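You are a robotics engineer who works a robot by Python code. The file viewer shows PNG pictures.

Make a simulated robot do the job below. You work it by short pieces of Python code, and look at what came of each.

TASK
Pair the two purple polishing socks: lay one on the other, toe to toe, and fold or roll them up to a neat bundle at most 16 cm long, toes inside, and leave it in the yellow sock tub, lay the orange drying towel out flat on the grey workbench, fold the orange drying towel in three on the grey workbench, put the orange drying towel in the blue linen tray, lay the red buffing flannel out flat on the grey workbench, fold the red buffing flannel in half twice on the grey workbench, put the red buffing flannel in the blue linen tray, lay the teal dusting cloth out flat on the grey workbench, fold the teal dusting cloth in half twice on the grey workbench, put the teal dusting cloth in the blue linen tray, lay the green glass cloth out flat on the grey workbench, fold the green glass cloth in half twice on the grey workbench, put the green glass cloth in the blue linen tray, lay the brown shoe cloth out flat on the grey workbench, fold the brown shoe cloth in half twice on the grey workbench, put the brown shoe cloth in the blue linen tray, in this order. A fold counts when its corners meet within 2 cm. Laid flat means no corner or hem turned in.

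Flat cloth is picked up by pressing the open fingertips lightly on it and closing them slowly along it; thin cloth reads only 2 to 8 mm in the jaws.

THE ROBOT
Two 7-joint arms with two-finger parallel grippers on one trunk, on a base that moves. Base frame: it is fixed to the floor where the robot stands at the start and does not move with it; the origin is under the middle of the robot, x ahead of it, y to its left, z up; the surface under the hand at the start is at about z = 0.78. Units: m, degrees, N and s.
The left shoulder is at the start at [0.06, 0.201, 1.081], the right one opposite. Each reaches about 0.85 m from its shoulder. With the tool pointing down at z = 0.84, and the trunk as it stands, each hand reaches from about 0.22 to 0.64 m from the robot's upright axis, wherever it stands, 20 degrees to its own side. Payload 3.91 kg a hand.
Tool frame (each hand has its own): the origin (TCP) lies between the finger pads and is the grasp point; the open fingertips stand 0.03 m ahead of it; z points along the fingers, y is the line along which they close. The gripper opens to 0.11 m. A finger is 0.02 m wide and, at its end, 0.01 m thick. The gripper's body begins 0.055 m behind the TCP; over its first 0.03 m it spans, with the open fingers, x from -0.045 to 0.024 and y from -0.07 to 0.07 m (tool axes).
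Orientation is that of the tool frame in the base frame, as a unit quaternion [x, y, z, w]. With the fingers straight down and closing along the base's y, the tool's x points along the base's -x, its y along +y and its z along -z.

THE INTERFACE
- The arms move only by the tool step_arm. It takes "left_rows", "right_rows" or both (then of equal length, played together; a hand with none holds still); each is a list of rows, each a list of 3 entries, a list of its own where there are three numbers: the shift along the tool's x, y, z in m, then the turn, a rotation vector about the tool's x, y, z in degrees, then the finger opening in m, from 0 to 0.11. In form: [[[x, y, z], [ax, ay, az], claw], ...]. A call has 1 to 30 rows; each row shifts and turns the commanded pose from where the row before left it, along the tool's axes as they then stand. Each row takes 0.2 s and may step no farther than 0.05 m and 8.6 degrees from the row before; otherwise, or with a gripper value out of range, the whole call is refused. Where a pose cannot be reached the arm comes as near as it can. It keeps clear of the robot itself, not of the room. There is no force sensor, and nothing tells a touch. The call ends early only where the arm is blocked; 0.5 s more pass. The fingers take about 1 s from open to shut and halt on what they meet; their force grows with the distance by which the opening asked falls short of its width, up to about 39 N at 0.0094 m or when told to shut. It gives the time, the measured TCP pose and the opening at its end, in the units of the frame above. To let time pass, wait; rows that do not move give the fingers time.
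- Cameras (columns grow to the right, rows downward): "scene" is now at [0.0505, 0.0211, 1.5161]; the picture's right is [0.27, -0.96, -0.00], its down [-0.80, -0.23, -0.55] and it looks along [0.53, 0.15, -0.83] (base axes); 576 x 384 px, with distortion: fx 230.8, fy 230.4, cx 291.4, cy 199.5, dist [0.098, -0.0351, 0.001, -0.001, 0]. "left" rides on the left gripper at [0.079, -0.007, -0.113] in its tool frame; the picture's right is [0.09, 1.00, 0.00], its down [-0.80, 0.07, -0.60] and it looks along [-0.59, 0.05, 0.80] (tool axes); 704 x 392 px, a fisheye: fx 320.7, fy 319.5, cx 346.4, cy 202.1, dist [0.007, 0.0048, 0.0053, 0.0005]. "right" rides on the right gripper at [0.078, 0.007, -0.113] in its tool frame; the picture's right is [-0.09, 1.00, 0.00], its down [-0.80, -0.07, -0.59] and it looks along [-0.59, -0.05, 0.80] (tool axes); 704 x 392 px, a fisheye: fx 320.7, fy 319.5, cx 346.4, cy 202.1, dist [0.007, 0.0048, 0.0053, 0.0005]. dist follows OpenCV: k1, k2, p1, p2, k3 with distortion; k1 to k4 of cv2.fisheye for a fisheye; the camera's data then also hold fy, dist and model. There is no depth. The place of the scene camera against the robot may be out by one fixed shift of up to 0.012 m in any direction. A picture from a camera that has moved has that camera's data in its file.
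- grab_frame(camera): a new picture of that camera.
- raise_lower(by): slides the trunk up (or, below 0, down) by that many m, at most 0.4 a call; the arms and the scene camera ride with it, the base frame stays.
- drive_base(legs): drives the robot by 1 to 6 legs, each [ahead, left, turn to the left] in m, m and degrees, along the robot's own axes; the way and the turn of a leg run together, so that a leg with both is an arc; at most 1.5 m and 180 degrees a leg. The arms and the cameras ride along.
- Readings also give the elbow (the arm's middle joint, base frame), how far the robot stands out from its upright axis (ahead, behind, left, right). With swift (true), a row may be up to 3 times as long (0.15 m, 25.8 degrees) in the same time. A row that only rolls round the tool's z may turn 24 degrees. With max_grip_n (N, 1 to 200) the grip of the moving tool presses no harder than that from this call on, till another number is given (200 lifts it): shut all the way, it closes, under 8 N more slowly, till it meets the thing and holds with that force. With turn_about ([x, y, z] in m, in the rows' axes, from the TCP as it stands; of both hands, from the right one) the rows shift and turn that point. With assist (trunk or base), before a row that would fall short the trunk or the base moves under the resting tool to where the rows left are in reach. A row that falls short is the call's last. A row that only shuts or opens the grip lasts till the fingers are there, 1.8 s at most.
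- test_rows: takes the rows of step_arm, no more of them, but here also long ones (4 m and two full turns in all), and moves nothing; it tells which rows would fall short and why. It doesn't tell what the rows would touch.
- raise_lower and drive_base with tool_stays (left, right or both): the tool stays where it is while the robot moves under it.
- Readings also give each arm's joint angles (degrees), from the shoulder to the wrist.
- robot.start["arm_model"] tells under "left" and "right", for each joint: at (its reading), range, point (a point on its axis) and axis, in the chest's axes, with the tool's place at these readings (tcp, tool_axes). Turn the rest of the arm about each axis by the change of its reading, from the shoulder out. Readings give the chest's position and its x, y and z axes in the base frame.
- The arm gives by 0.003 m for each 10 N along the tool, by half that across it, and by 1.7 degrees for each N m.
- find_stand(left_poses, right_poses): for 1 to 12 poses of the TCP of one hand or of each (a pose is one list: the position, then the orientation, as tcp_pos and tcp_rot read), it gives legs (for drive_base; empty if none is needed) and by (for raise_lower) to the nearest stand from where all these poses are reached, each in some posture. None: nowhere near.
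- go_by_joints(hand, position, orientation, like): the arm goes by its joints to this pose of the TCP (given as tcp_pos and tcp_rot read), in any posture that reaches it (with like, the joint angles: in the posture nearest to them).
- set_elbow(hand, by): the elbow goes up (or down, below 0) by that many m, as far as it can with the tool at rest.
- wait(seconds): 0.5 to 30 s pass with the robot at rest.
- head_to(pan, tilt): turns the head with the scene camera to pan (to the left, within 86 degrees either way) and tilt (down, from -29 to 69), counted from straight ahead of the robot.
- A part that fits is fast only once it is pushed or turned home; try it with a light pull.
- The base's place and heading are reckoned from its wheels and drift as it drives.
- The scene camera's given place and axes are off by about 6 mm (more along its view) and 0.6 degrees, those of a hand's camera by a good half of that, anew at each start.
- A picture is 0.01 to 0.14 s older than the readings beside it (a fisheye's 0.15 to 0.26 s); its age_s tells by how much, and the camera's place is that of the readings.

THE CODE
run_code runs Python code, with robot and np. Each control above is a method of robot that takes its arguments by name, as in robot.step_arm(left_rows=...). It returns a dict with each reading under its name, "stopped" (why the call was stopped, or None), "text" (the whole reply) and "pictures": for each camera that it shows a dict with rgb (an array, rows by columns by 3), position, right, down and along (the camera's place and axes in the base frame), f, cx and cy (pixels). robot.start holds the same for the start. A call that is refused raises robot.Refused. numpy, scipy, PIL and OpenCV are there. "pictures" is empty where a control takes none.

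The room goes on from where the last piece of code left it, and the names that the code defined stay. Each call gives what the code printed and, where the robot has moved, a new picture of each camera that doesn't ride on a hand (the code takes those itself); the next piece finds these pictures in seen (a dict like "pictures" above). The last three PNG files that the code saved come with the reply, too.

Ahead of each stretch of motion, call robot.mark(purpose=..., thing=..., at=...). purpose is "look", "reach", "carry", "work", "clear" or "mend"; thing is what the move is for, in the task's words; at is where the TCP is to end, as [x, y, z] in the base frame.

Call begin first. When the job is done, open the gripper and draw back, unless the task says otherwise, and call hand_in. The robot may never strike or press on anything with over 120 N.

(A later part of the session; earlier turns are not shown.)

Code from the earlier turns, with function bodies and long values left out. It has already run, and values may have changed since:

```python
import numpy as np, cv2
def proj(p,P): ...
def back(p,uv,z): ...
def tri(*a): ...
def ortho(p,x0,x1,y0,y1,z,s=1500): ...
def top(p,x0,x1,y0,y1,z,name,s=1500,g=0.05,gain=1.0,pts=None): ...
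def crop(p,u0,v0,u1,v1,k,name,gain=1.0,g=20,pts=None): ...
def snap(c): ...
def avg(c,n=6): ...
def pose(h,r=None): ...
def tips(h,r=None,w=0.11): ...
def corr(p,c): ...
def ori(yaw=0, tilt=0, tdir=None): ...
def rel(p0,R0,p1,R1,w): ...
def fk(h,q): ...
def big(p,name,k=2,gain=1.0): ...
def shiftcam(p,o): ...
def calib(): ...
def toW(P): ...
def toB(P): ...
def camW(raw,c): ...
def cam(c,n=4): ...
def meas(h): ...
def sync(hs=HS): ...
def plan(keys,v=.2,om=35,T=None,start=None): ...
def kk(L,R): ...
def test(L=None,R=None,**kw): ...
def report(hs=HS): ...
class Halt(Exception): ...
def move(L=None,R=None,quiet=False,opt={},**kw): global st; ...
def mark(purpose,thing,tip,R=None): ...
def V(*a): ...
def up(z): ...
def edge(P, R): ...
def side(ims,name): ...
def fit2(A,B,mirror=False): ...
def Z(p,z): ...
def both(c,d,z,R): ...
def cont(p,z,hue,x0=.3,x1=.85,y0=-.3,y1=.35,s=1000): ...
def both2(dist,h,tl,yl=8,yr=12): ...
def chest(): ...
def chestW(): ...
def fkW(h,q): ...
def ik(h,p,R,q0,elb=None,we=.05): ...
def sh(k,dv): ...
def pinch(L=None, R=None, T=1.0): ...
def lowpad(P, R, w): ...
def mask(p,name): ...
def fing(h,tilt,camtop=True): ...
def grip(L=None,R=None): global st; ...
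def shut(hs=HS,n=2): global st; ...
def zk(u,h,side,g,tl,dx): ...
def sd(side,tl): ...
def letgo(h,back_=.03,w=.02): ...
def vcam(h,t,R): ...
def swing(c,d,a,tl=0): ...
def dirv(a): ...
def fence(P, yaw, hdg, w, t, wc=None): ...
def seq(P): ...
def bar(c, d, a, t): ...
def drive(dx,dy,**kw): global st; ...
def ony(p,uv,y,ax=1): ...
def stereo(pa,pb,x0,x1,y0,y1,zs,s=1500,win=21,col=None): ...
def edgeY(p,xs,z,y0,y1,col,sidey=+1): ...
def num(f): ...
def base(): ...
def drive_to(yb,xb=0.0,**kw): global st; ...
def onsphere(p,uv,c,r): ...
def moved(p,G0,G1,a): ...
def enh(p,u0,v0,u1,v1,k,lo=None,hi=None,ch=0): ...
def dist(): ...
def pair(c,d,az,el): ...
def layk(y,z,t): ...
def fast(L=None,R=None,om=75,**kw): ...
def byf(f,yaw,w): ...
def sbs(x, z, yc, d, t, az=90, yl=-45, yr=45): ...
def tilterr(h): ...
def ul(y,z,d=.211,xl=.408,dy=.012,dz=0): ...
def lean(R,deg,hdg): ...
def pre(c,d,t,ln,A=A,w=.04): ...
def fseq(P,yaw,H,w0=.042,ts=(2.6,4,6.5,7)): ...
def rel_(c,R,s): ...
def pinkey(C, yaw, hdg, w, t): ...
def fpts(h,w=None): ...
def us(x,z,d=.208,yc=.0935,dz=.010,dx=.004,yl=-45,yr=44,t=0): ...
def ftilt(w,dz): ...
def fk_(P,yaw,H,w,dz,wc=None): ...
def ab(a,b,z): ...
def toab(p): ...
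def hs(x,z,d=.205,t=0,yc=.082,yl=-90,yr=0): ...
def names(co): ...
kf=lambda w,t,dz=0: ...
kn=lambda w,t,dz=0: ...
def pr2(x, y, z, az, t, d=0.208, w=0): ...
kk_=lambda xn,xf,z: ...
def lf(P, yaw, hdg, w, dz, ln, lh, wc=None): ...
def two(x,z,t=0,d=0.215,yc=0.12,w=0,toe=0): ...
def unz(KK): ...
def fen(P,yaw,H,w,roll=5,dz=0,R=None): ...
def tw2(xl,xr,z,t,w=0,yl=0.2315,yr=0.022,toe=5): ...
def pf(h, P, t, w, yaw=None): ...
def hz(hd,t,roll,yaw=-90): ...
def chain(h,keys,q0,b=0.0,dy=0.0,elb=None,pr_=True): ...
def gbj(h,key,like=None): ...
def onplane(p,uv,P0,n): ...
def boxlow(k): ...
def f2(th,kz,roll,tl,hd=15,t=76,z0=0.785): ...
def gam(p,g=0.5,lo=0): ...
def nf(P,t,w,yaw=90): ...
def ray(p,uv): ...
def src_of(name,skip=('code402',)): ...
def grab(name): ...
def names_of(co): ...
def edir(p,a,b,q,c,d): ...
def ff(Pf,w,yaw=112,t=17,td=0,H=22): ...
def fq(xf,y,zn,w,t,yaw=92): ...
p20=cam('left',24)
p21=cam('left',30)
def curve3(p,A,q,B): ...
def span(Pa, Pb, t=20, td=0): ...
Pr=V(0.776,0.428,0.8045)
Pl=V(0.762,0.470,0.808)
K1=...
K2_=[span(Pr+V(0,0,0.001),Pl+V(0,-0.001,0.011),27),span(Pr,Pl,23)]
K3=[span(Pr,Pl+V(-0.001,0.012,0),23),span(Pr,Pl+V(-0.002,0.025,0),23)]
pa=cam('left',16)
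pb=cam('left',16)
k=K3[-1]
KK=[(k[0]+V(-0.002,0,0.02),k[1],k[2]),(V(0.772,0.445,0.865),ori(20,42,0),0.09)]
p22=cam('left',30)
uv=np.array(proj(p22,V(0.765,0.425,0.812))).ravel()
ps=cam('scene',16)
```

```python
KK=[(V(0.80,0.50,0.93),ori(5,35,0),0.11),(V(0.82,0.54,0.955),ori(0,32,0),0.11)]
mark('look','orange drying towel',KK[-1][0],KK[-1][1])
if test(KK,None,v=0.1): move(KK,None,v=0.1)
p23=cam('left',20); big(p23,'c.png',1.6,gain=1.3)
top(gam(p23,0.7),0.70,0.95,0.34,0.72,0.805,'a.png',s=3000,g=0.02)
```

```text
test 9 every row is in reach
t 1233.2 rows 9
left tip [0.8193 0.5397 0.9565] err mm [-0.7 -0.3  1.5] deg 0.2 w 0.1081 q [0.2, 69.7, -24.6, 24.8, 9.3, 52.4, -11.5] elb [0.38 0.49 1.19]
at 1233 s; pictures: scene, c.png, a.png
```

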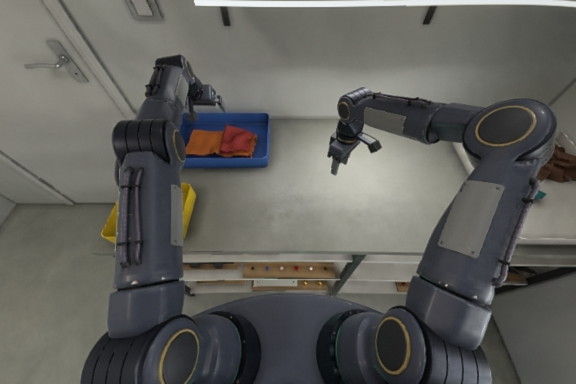

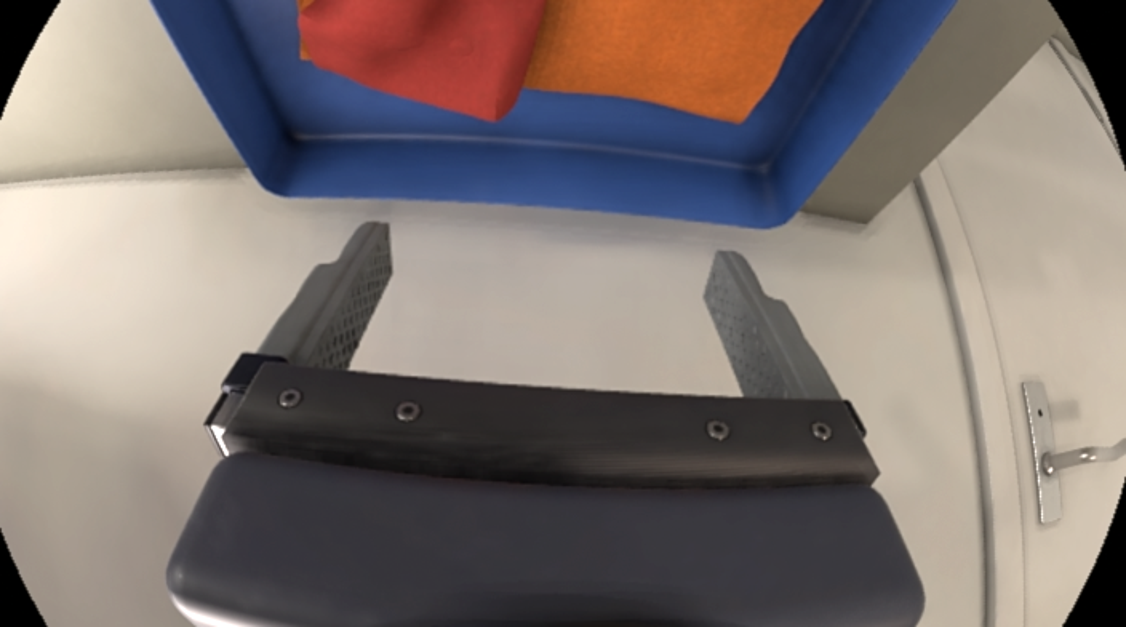

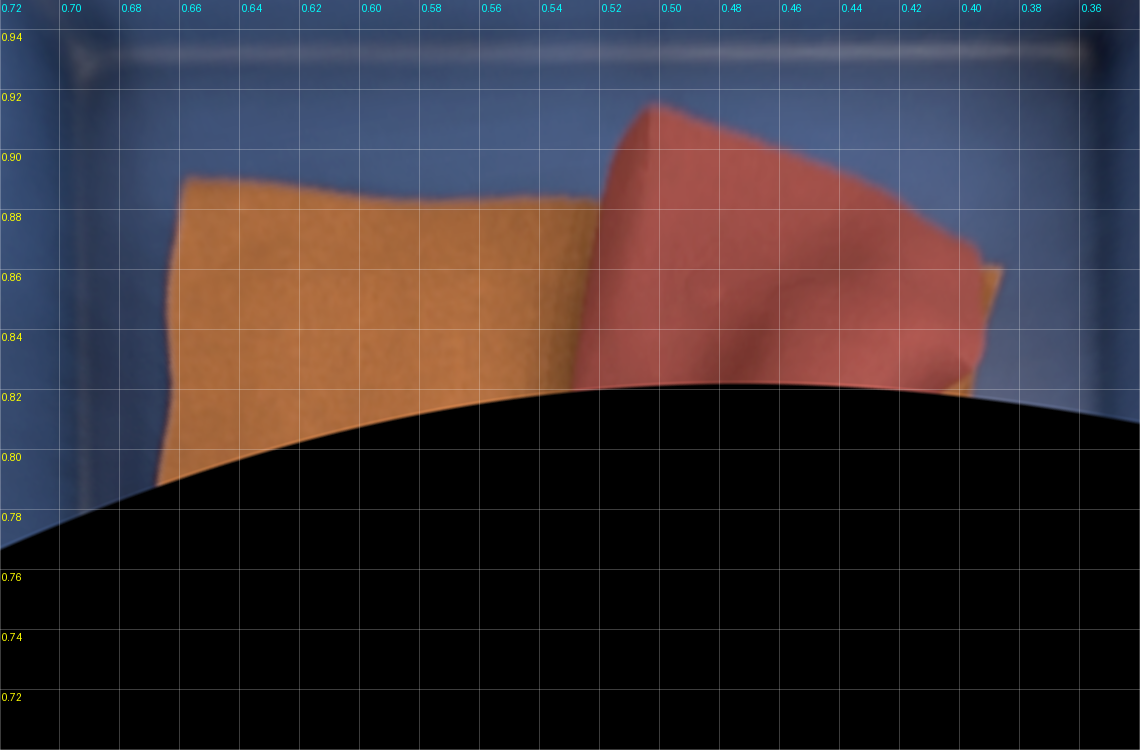

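```python
ps=cam('scene',24); top(ps,0.70,0.95,0.34,0.72,0.805,'a.png',s=3000,g=0.02,gain=1.5)
crop(gam(p22,0.6),255,0,400,130,8,'b.png',g=10)
crop(gam(p22,0.6),450,60,630,240,6,'c.png',g=10)
print('top corner',tri((p20,(444,93)),(p21,(457,52))))
```

```text
top corner (array([0.7337, 0.4162, 0.8078]), [0.0011, 0.0011])
at 1233 s; pictures: a.png, b.png, c.png
```

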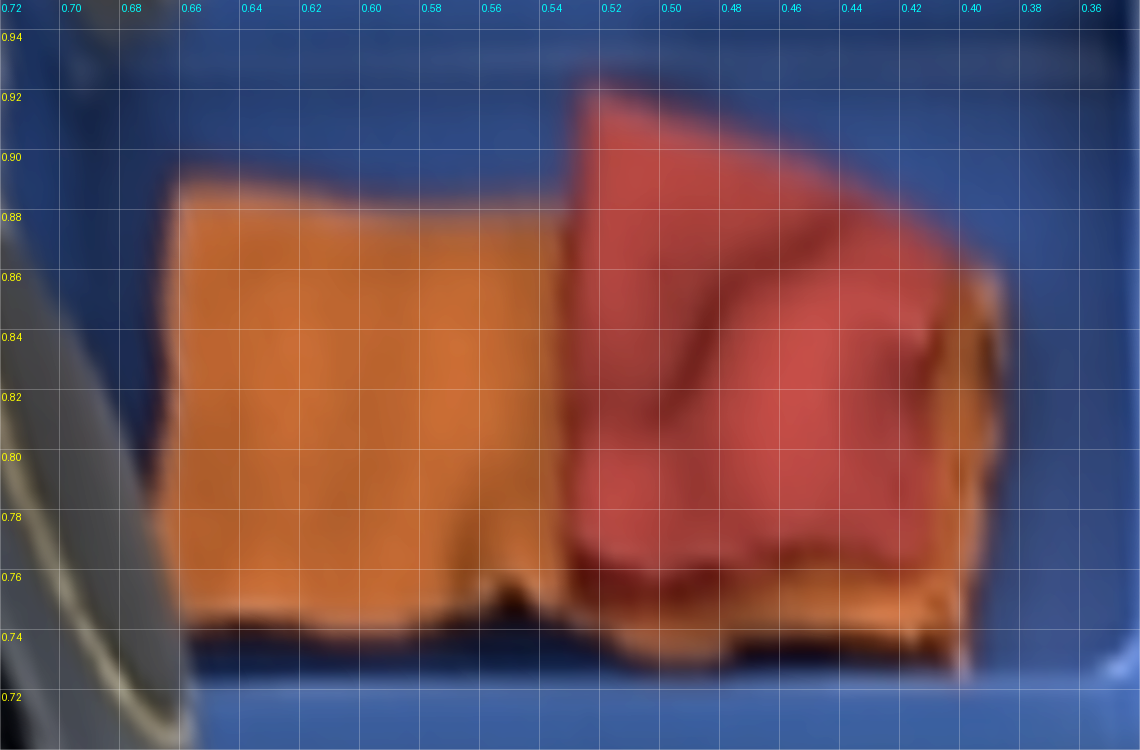

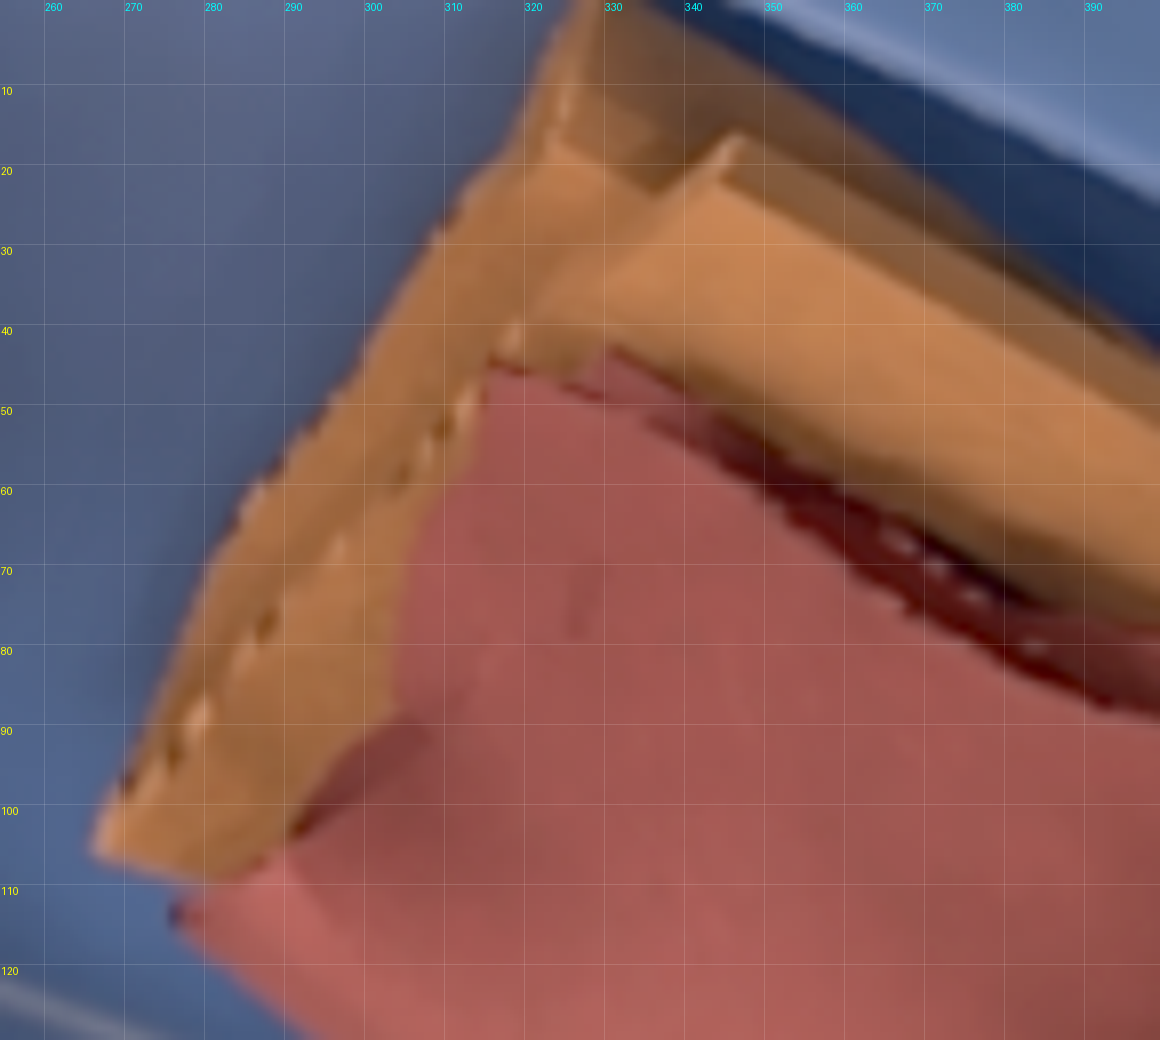

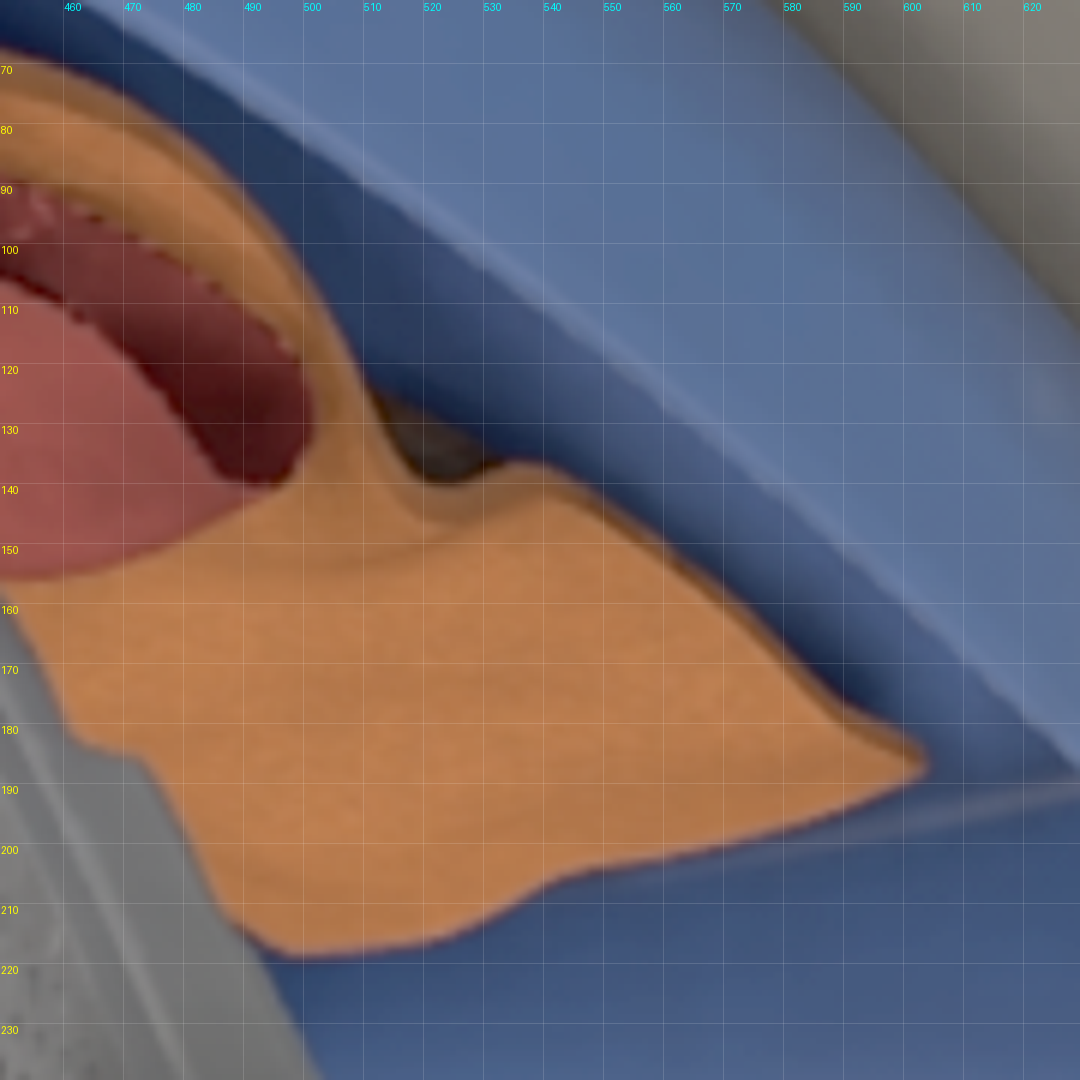

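```python
KK=[(V(0.68,0.47,0.96),ori(-45,22,0),0.06),(V(0.54,0.41,0.94),ori(-90,6,0),0.04)]
mark('clear','red buffing flannel',KK[-1][0],KK[-1][1])
if test(KK,None,v=0.2,om=40):
    move(KK,None,v=0.2,om=40)
    mark('reach','teal dusting cloth',V(0.587,-0.345,0.90))
    drive_to(-0.18,xb=0.006); sync()
    st=robot.head_to(pan=-28,tilt=52)
ps=cam('scene',16); big(ps,'a.png',2); top(ps,0.35,0.90,-0.88,-0.35,0.79,'b.png',s=1900,g=0.05,gain=1.3)
pr=cam('right',8); big(pr,'c.png',1.5)
```

```text
test 14 every row is in reach
t 1237.0 rows 14
left tip [0.5413 0.4112 0.9392] err mm [ 1.3  1.2 -0.8] deg 0.1 w 0.0399 q [-19.6, 38.1, -15.6, 90.9, -14.6, 49.1, -74.6] elb [0.26 0.48 1.35]
stopped None t 1239.9 base [ 0.0039 -0.1793  0.5   ]
left tip [ 0.536  -0.0156  0.9403] err mm [ 1.3  1.2 -0.8] deg 0.1 w 0.0399 q [-19.9, 38.2, -15.8, 90.8, -14.8, 49.3, -74.3] elb [0.26 0.05 1.35]
right tip [ 0.5822 -0.3476  0.8998] err mm [-1.3 -0.3  0.3] deg 0.1 w 0.0497 q [13.2, 54.2, 33.3, 74.1, -50.2, 70.0, -17.1] elb [ 0.33 -0.51  1.24]
at 1241 s; pictures: scene, a.png, b.png, c.png
```

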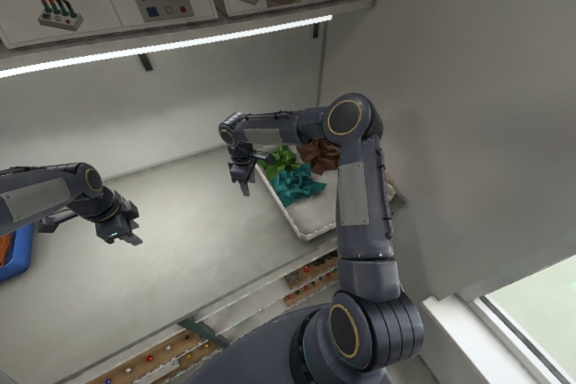

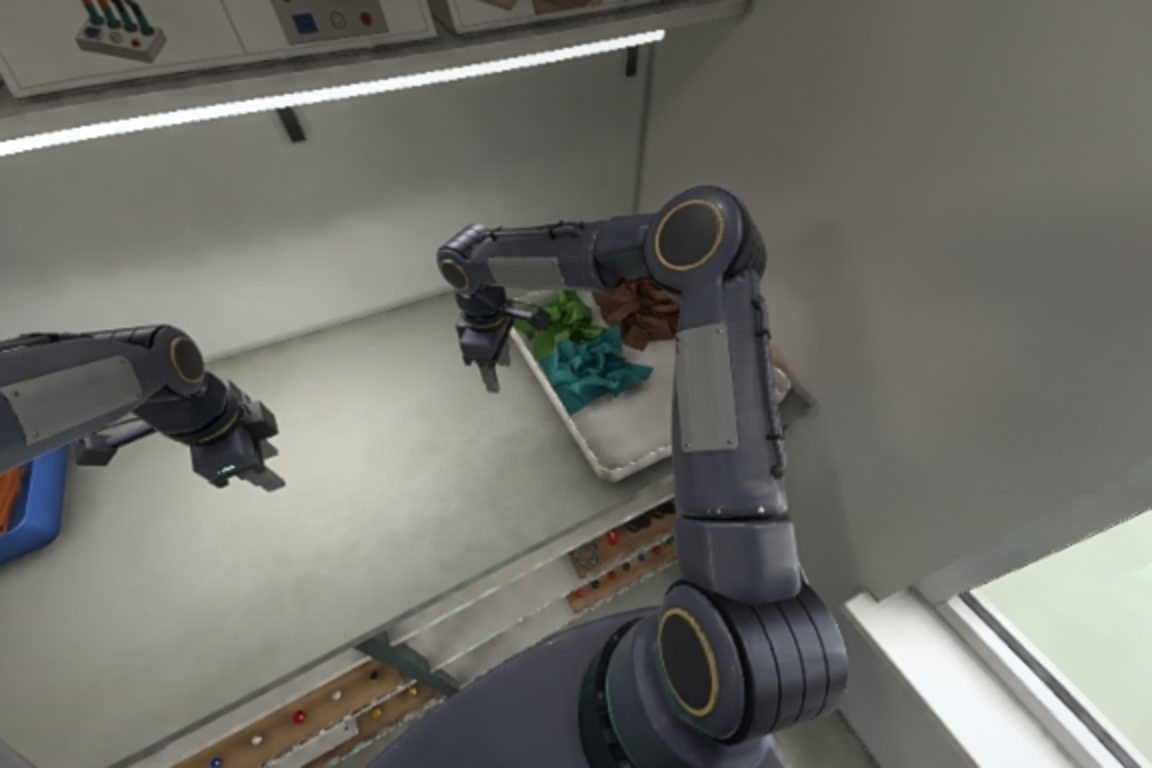

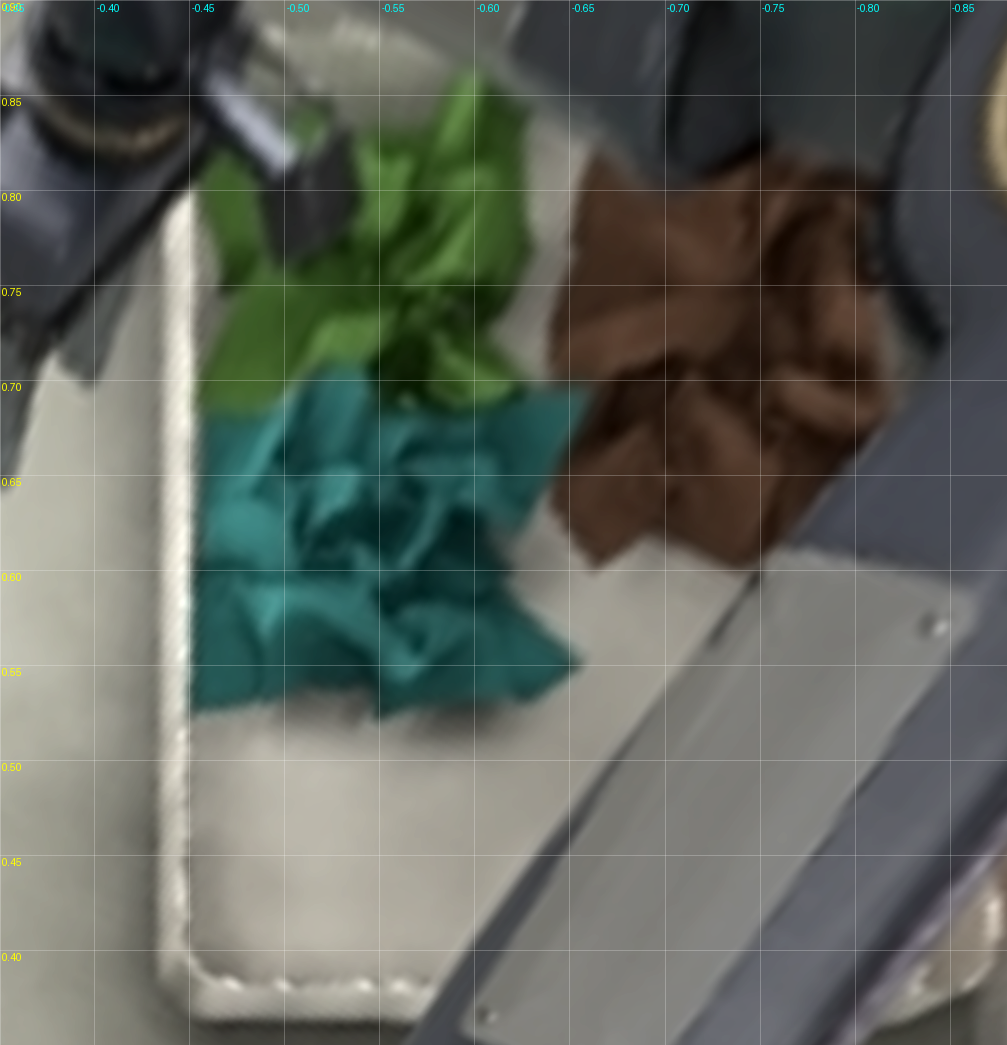

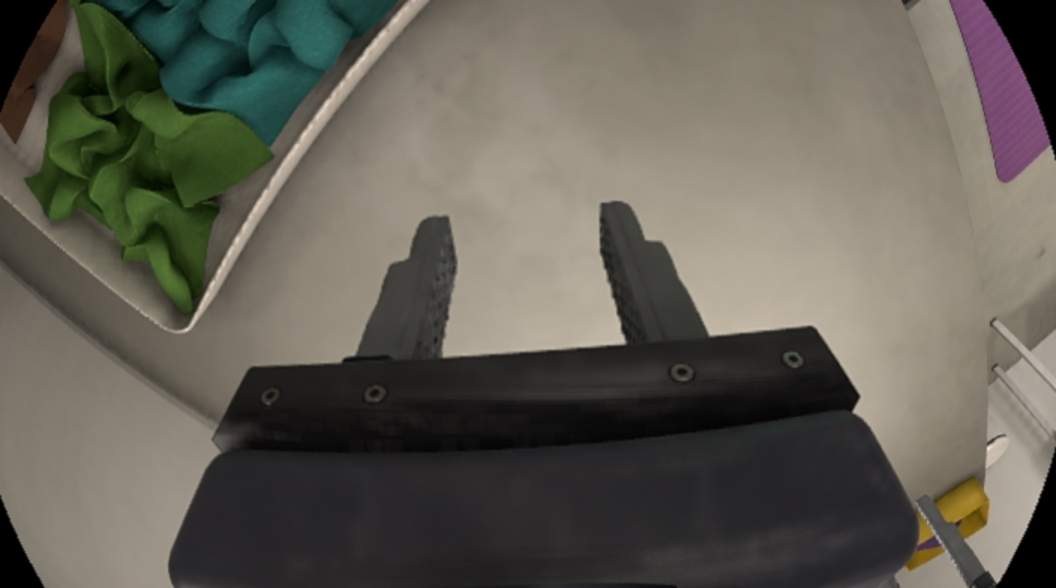

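```python
mark('reach','teal dusting cloth',V(0.55,-0.62,0.90))
drive_to(-0.295,xb=0.004); sync()
KL=[(V(0.53,-0.33,0.935),ori(-90,2,0),0.035),(V(0.545,-0.455,0.90),ori(-90,0,0),0.033)]
KR=[(V(0.565,-0.56,0.92),ori(70,0,0),0.04),(V(0.55,-0.615,0.89),ori(80,0,0),0.033)]
if test(KL,KR): move(KL,KR)
print({k:v for k,v in st.items() if 'out' in k})
pL=cam('left',12); pR=cam('right',12)
big(pL,'a.png',1.5,gain=1.3); big(pR,'b.png',1.5,gain=1.3)
side([top(gam(q,0.7),0.49,0.73,-0.70,-0.43,0.79,None,s=2200,g=0.02) for q in (pL,pR)],'c.png')
```

```text
stopped None t 1242.8 base [ 0.005 -0.295  0.4  ]
left tip [ 0.537  -0.1319  0.9401] err mm [ 0.1  0.5 -0.1] deg 0.0 w 0.0399 q [-19.9, 38.2, -15.8, 90.8, -14.8, 49.3, -74.3] elb [ 0.26 -0.07  1.36]
right tip [ 0.5824 -0.4627  0.8999] err mm [0.1 0.4 0.1] deg 0.0 w 0.0497 q [13.2, 54.3, 33.3, 74.1, -50.2, 70.0, -17.1] elb [ 0.33 -0.62  1.24]
test 10 every row is in reach
t 1246.0 rows 10
left tip [ 0.5423 -0.4544  0.904 ] err mm [-2.7  0.6  4. ] deg 0.2 w 0.0336 q [-40.4, 75.1, -8.7, 45.1, -7.8, 72.3, -49.7] elb [ 0.31 -0.26  1.23]
right tip [ 0.5487 -0.615   0.8901] err mm [-1.3 -0.   0.1] deg 0.3 w 0.0329 q [34.1, 47.6, 38.3, 80.2, -52.8, 67.5, -61.3] elb [ 0.27 -0.7   1.24]
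{"left joints allow a turn about the tool's z of": [130.0, -240.0], "right joints allow a turn about the tool's z of": [290.0, -120.0], 'stands out': [0.603, 0.287, 0.297, 0.49]}
at 1246 s; pictures: scene, a.png, b.png, c.png
```

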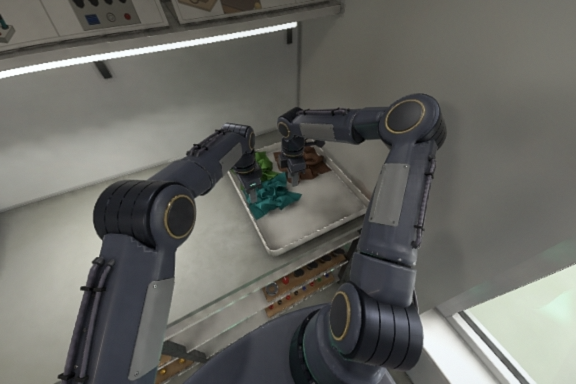

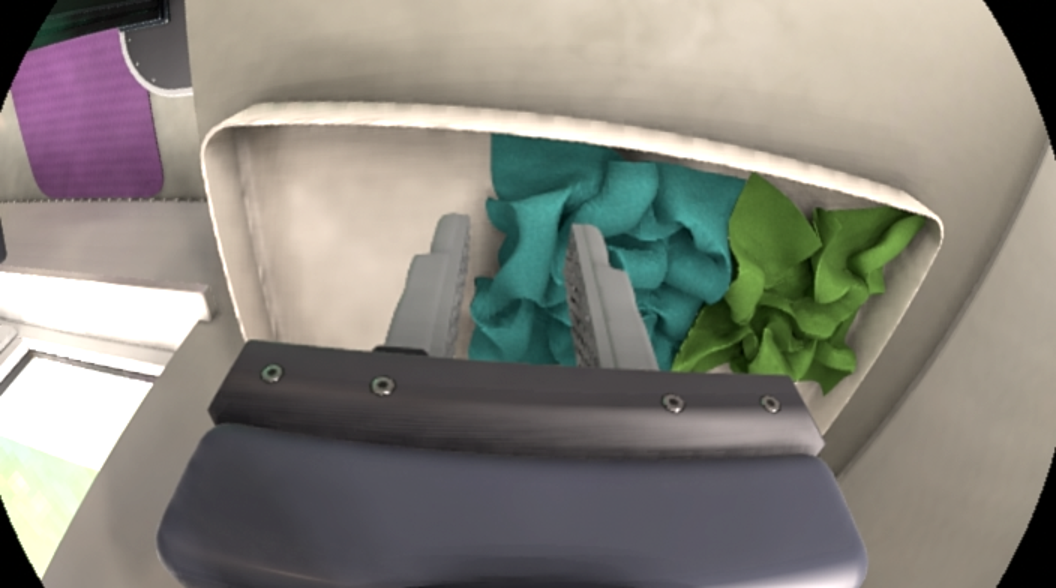

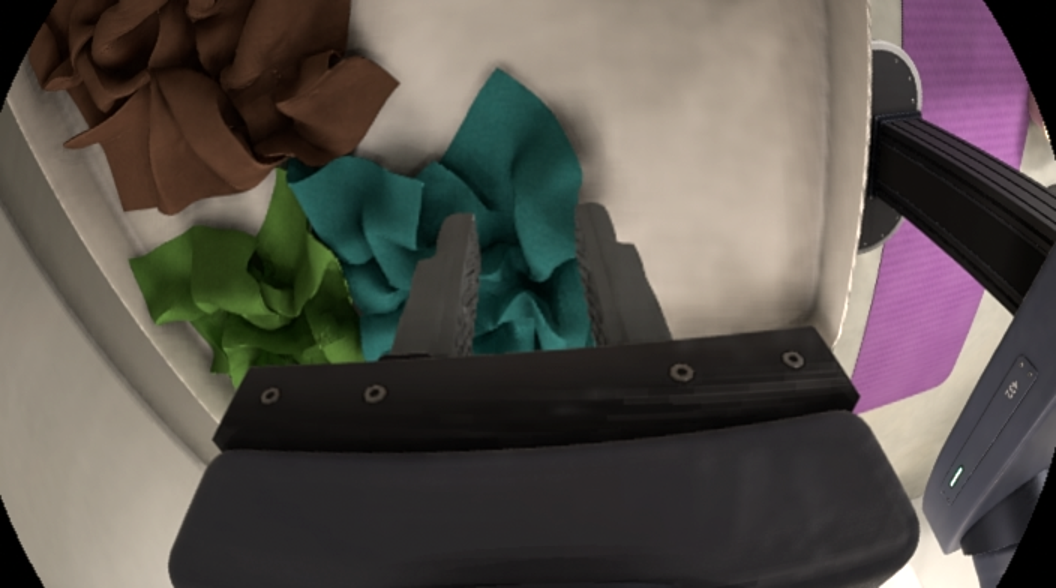

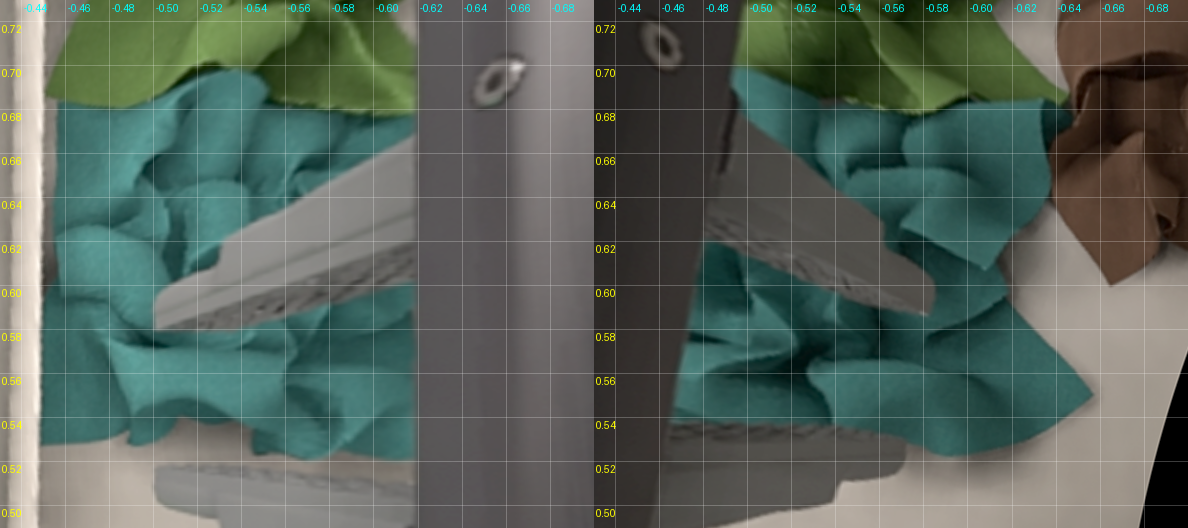

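```python
KL=[(V(0.547,-0.467,0.825),ori(-90,0,0),0.033)]
KR=[(V(0.555,-0.626,0.825),ori(118,0,0),0.033)]
mark('reach','teal dusting cloth',V(0.555,-0.626,0.785))
if test(KL,KR): move(KL,KR)
pL2=cam('left',12); pR2=cam('right',12)
crop(gam(pL2,0.7),260,40,460,245,4,'a.png'); crop(gam(pR2,0.7),260,40,460,245,4,'b.png')
side([top(gam(pL2,0.7),0.50,0.62,-0.54,-0.42,0.786,None,s=4500,g=0.02),top(gam(pR2,0.7),0.50,0.62,-0.68,-0.56,0.786,None,s=4500,g=0.02)],'c.png')
```

```text
test 7 every row is in reach
t 1247.8 rows 7
left tip [ 0.5452 -0.4664  0.8256] err mm [-1.8  0.6  0.6] deg 0.2 w 0.0336 q [-38.7, 83.7, -8.5, 42.0, -8.2, 66.6, -49.1] elb [ 0.33 -0.28  1.18]
right tip [ 0.553  -0.6262  0.8251] err mm [-2.  -0.2  0.1] deg 0.2 w 0.0329 q [38.1, 56.4, 40.7, 78.3, -61.0, 64.7, -97.8] elb [ 0.29 -0.72  1.2 ]
at 1248 s; pictures: scene, a.png, b.png, c.png
```

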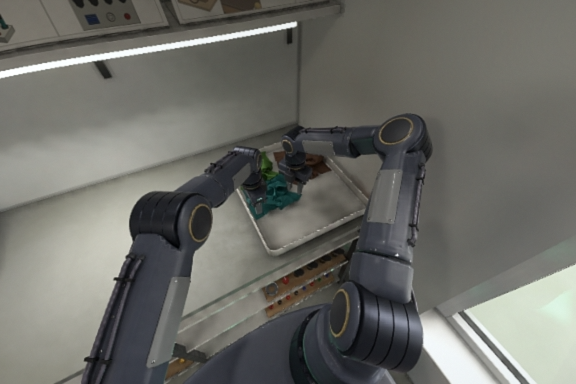

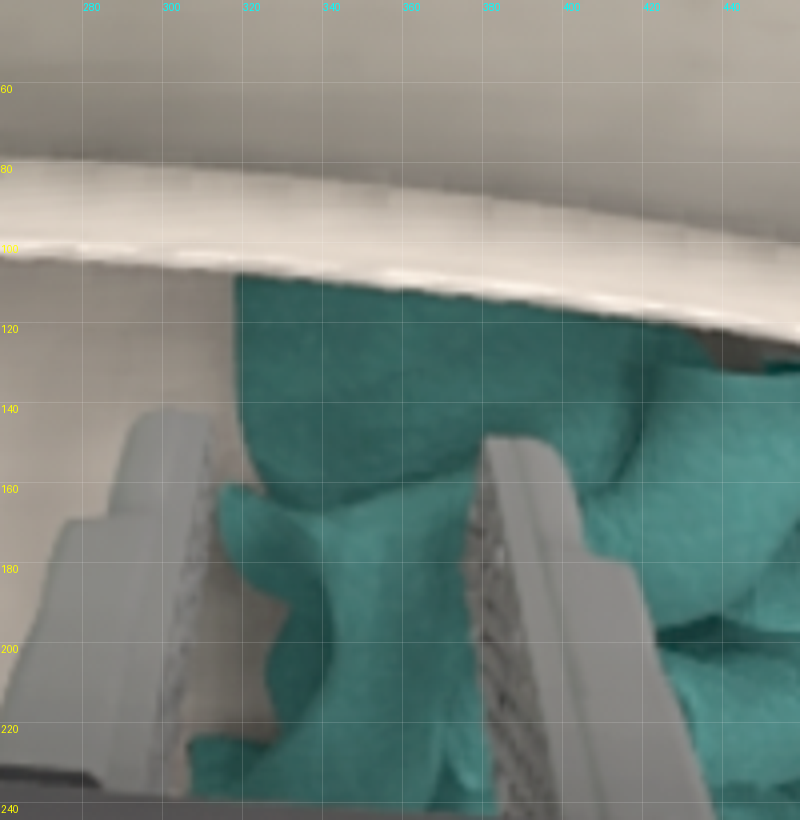

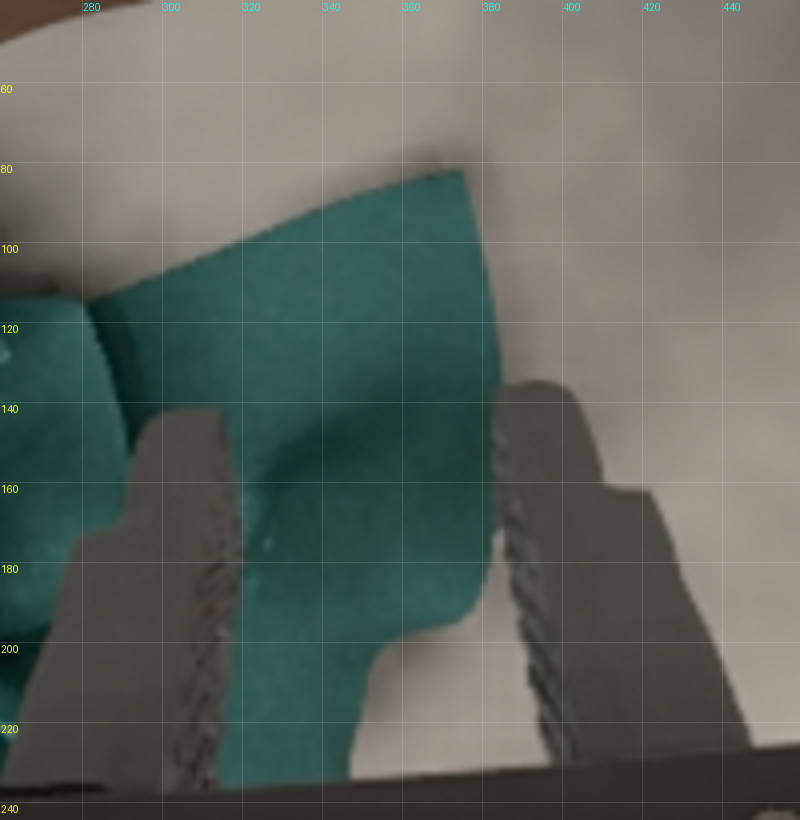

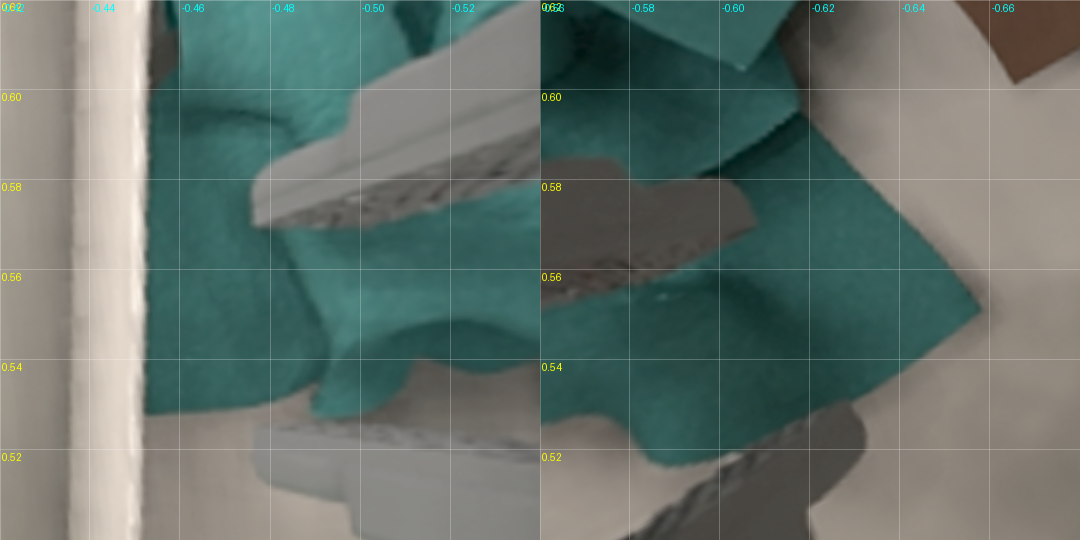

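```python
PL=V(0.5495,-0.4615,0.781); PR=V(0.554,-0.627,0.781)
mark('reach','teal dusting cloth',PR)
move([(PL+V(0,0,0.018),ori(-90),0.033),(PL,ori(-90),0.033)],[(PR+V(0,0,0.018),ori(122),0.033),(PR,ori(122),0.033)],v=0.06)
pa=cam('left',6); pb=cam('right',6)
move([(PL,None,0.0)],[(PR,None,0.0)],T=[1.3])
pc=cam('left',6); pd=cam('right',6)
side([crop(gam(q,0.7),280,90,420,245,4,None) for q in (pa,pb)],'a.png')
side([crop(gam(q,0.7),280,90,420,245,4,None) for q in (pc,pd)],'b.png')
```

```text
t 1249.2 rows 5
left tip [ 0.5473 -0.4598  0.7852] err mm [-2.2  1.7  4.2] deg 0.3 w 0.0336 q [-37.0, 87.7, -8.5, 41.2, -8.6, 63.0, -49.5] elb [ 0.33 -0.28  1.16]
right tip [ 0.5534 -0.6276  0.7848] err mm [-0.6 -0.6  3.8] deg 0.3 w 0.0327 q [38.5, 60.6, 38.4, 77.4, -63.6, 61.0, -101.1] elb [ 0.29 -0.72  1.18]
t 1253.3 rows 8
left tip [ 0.5476 -0.4604  0.7852] err mm [-1.9  1.1  4.2] deg 0.2 w 0.0 q [-37.0, 88.0, -8.4, 40.6, -8.6, 63.6, -49.6] elb [ 0.33 -0.28  1.16]
right tip [ 0.5536 -0.6273  0.7849] err mm [-0.4 -0.3  3.9] deg 0.3 w 0.0012 q [38.4, 60.5, 38.3, 77.7, -63.8, 60.7, -101.1] elb [ 0.29 -0.72  1.17]
at 1253 s; pictures: scene, a.png, b.png
```

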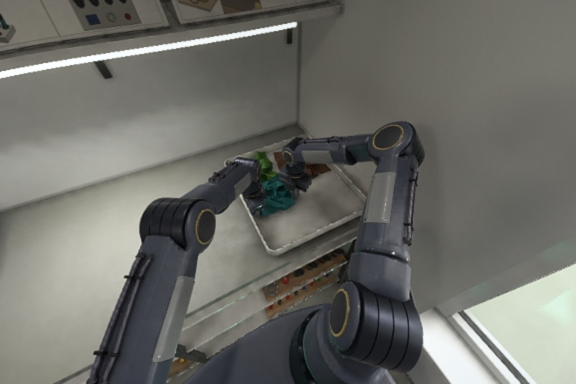

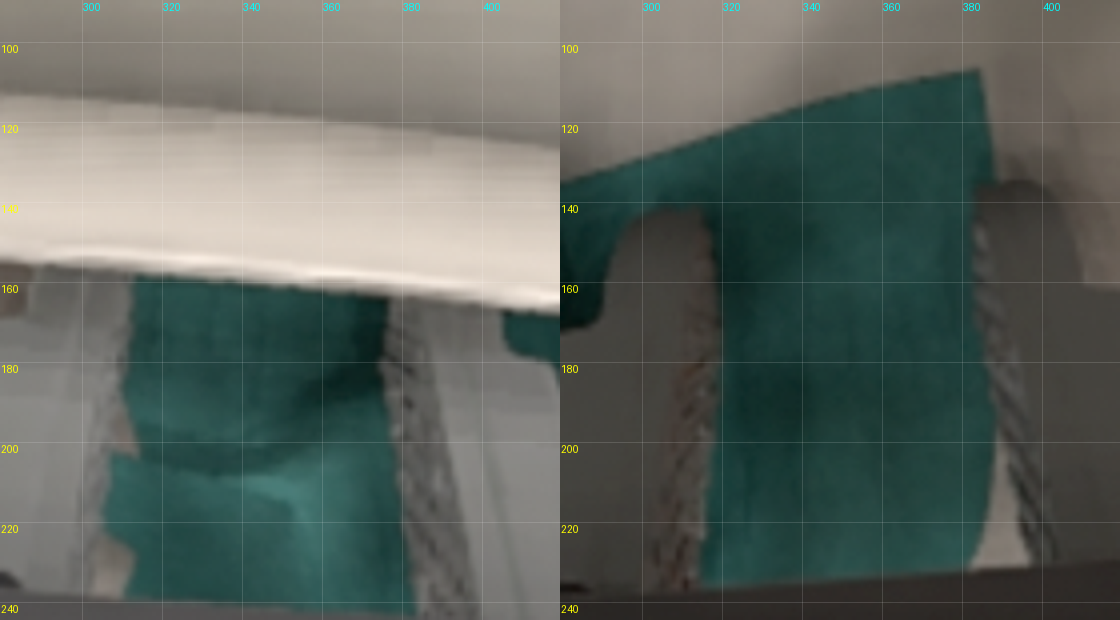

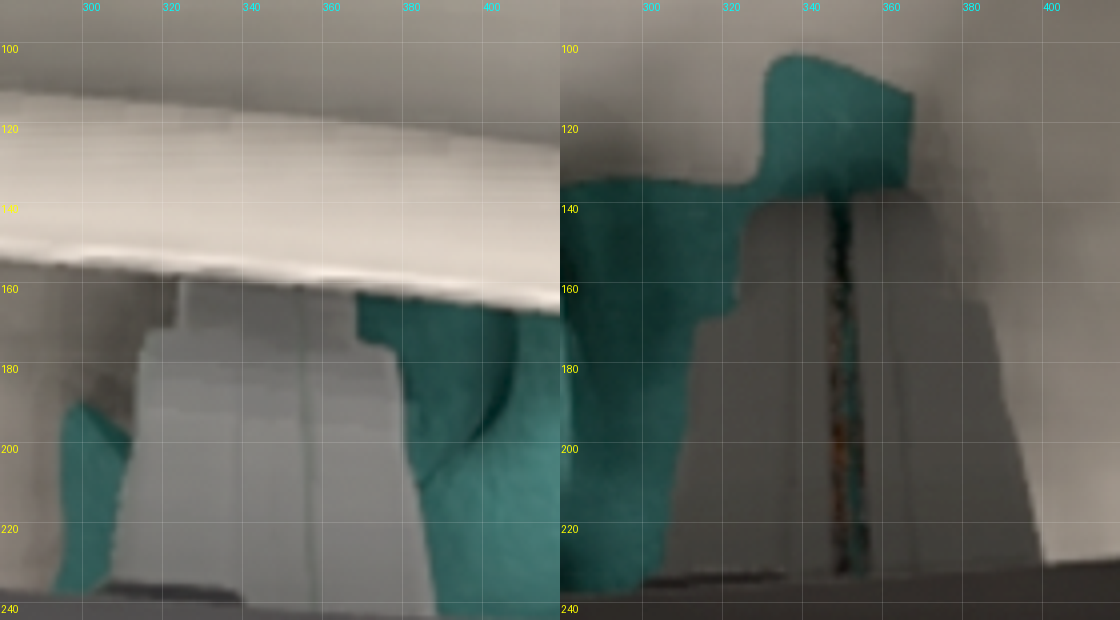

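```python
mark('mend','teal dusting cloth',V(0.535,-0.485,0.81))
KL=[(V(0.538,-0.492,0.7825),None,0.0)]
KR=[(V(0.545,-0.645,0.795),None,0.0)]
move(KL,KR,v=0.05)
move([(V(0.536,-0.487,0.80),None,0.01),(V(0.535,-0.485,0.825),None,0.033)],None,v=0.06)
pL2=cam('left',12)
crop(gam(pL2,0.7),260,60,460,245,5,'a.png'); top(gam(pL2,0.7),0.49,0.61,-0.55,-0.43,0.786,'c.png',s=6000,g=0.01)
```

```text
t 1254.7 rows 5
left tip [ 0.5375 -0.4914  0.7854] err mm [-0.5  0.6  2.9] deg 0.2 w 0.0 q [-39.4, 91.1, -7.9, 35.1, -8.3, 66.7, -47.3] elb [ 0.32 -0.3   1.14]
right tip [ 0.5435 -0.6464  0.7959] err mm [-1.5 -1.4  0.9] deg 0.2 w 0.0012 q [41.4, 58.3, 40.0, 79.2, -63.5, 61.7, -103.0] elb [ 0.28 -0.73  1.18]
t 1256.1 rows 5
left tip [ 0.5333 -0.485   0.8259] err mm [-1.7  0.   0.9] deg 0.3 w 0.0329 q [-40.5, 84.8, -7.7, 40.5, -8.4, 67.8, -47.0] elb [ 0.32 -0.29  1.18]
at 1256 s; pictures: scene, a.png, c.png
```

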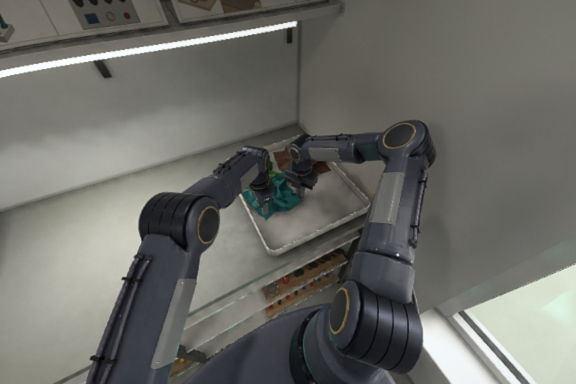

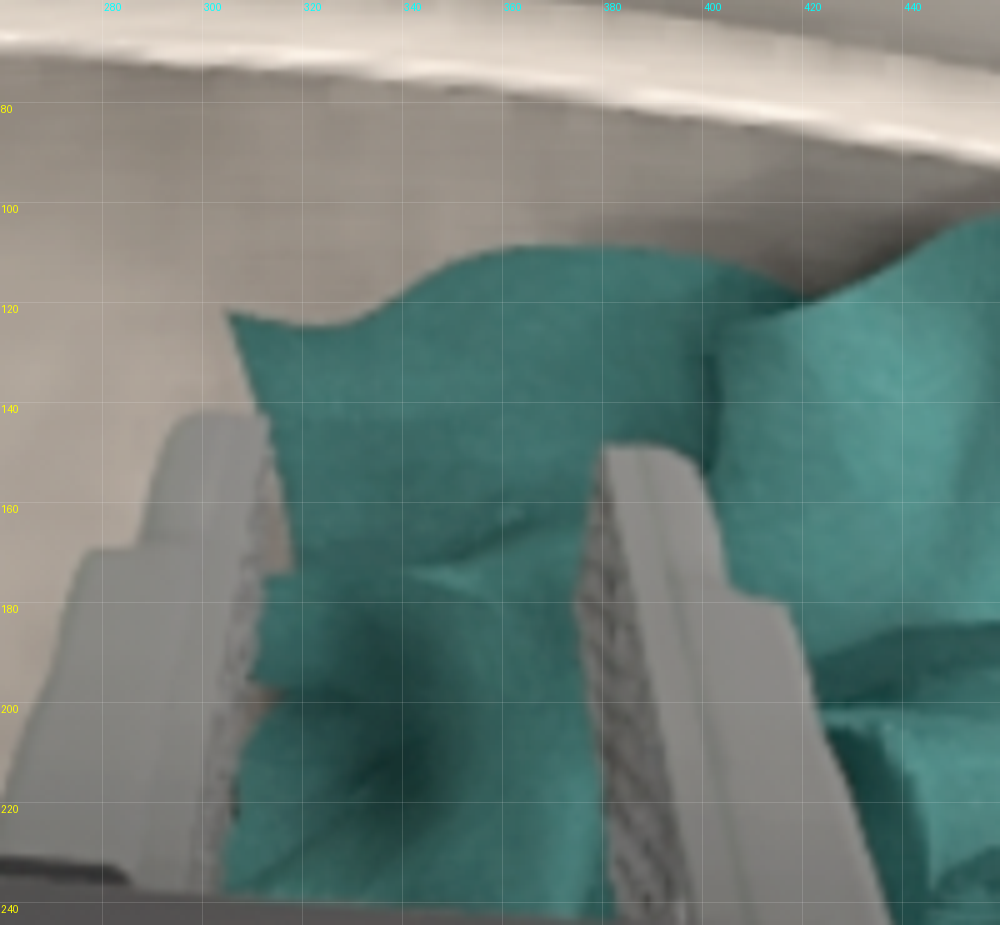

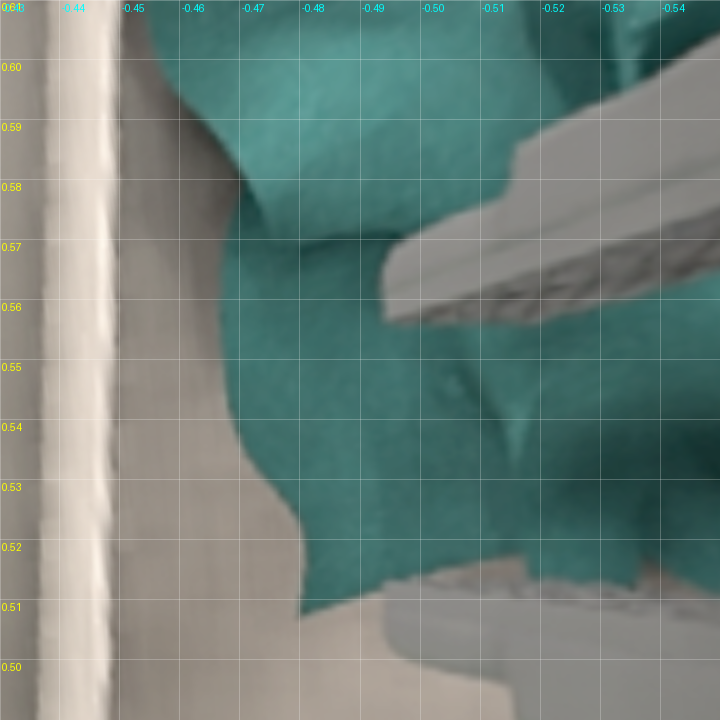

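```python
PL=V(0.533,-0.4875,0.781)
mark('mend','teal dusting cloth',PL)
move([(PL+V(0,0,0.018),ori(-78),0.033),(PL,ori(-78),0.033)],None,v=0.06)
pa=cam('left',6)
move([(PL,None,0.0)],None,T=[1.3])
pc=cam('left',6)
side([crop(gam(q,0.7),280,90,420,245,4,None) for q in (pa,pc)],'a.png')
```

```text
t 1257.3 rows 5
left tip [ 0.5326 -0.4883  0.7849] err mm [-0.4 -0.8  3.9] deg 0.2 w 0.0329 q [-40.2, 89.4, -9.6, 39.0, -6.7, 64.4, -35.6] elb [ 0.32 -0.29  1.16]
t 1261.5 rows 8
left tip [ 0.5328 -0.4879  0.7855] err mm [-0.2 -0.4  4.5] deg 0.4 w 0.0001 q [-40.2, 89.3, -9.5, 39.2, -6.7, 64.0, -35.7] elb [ 0.32 -0.29  1.16]
at 1262 s; pictures: scene, a.png
```

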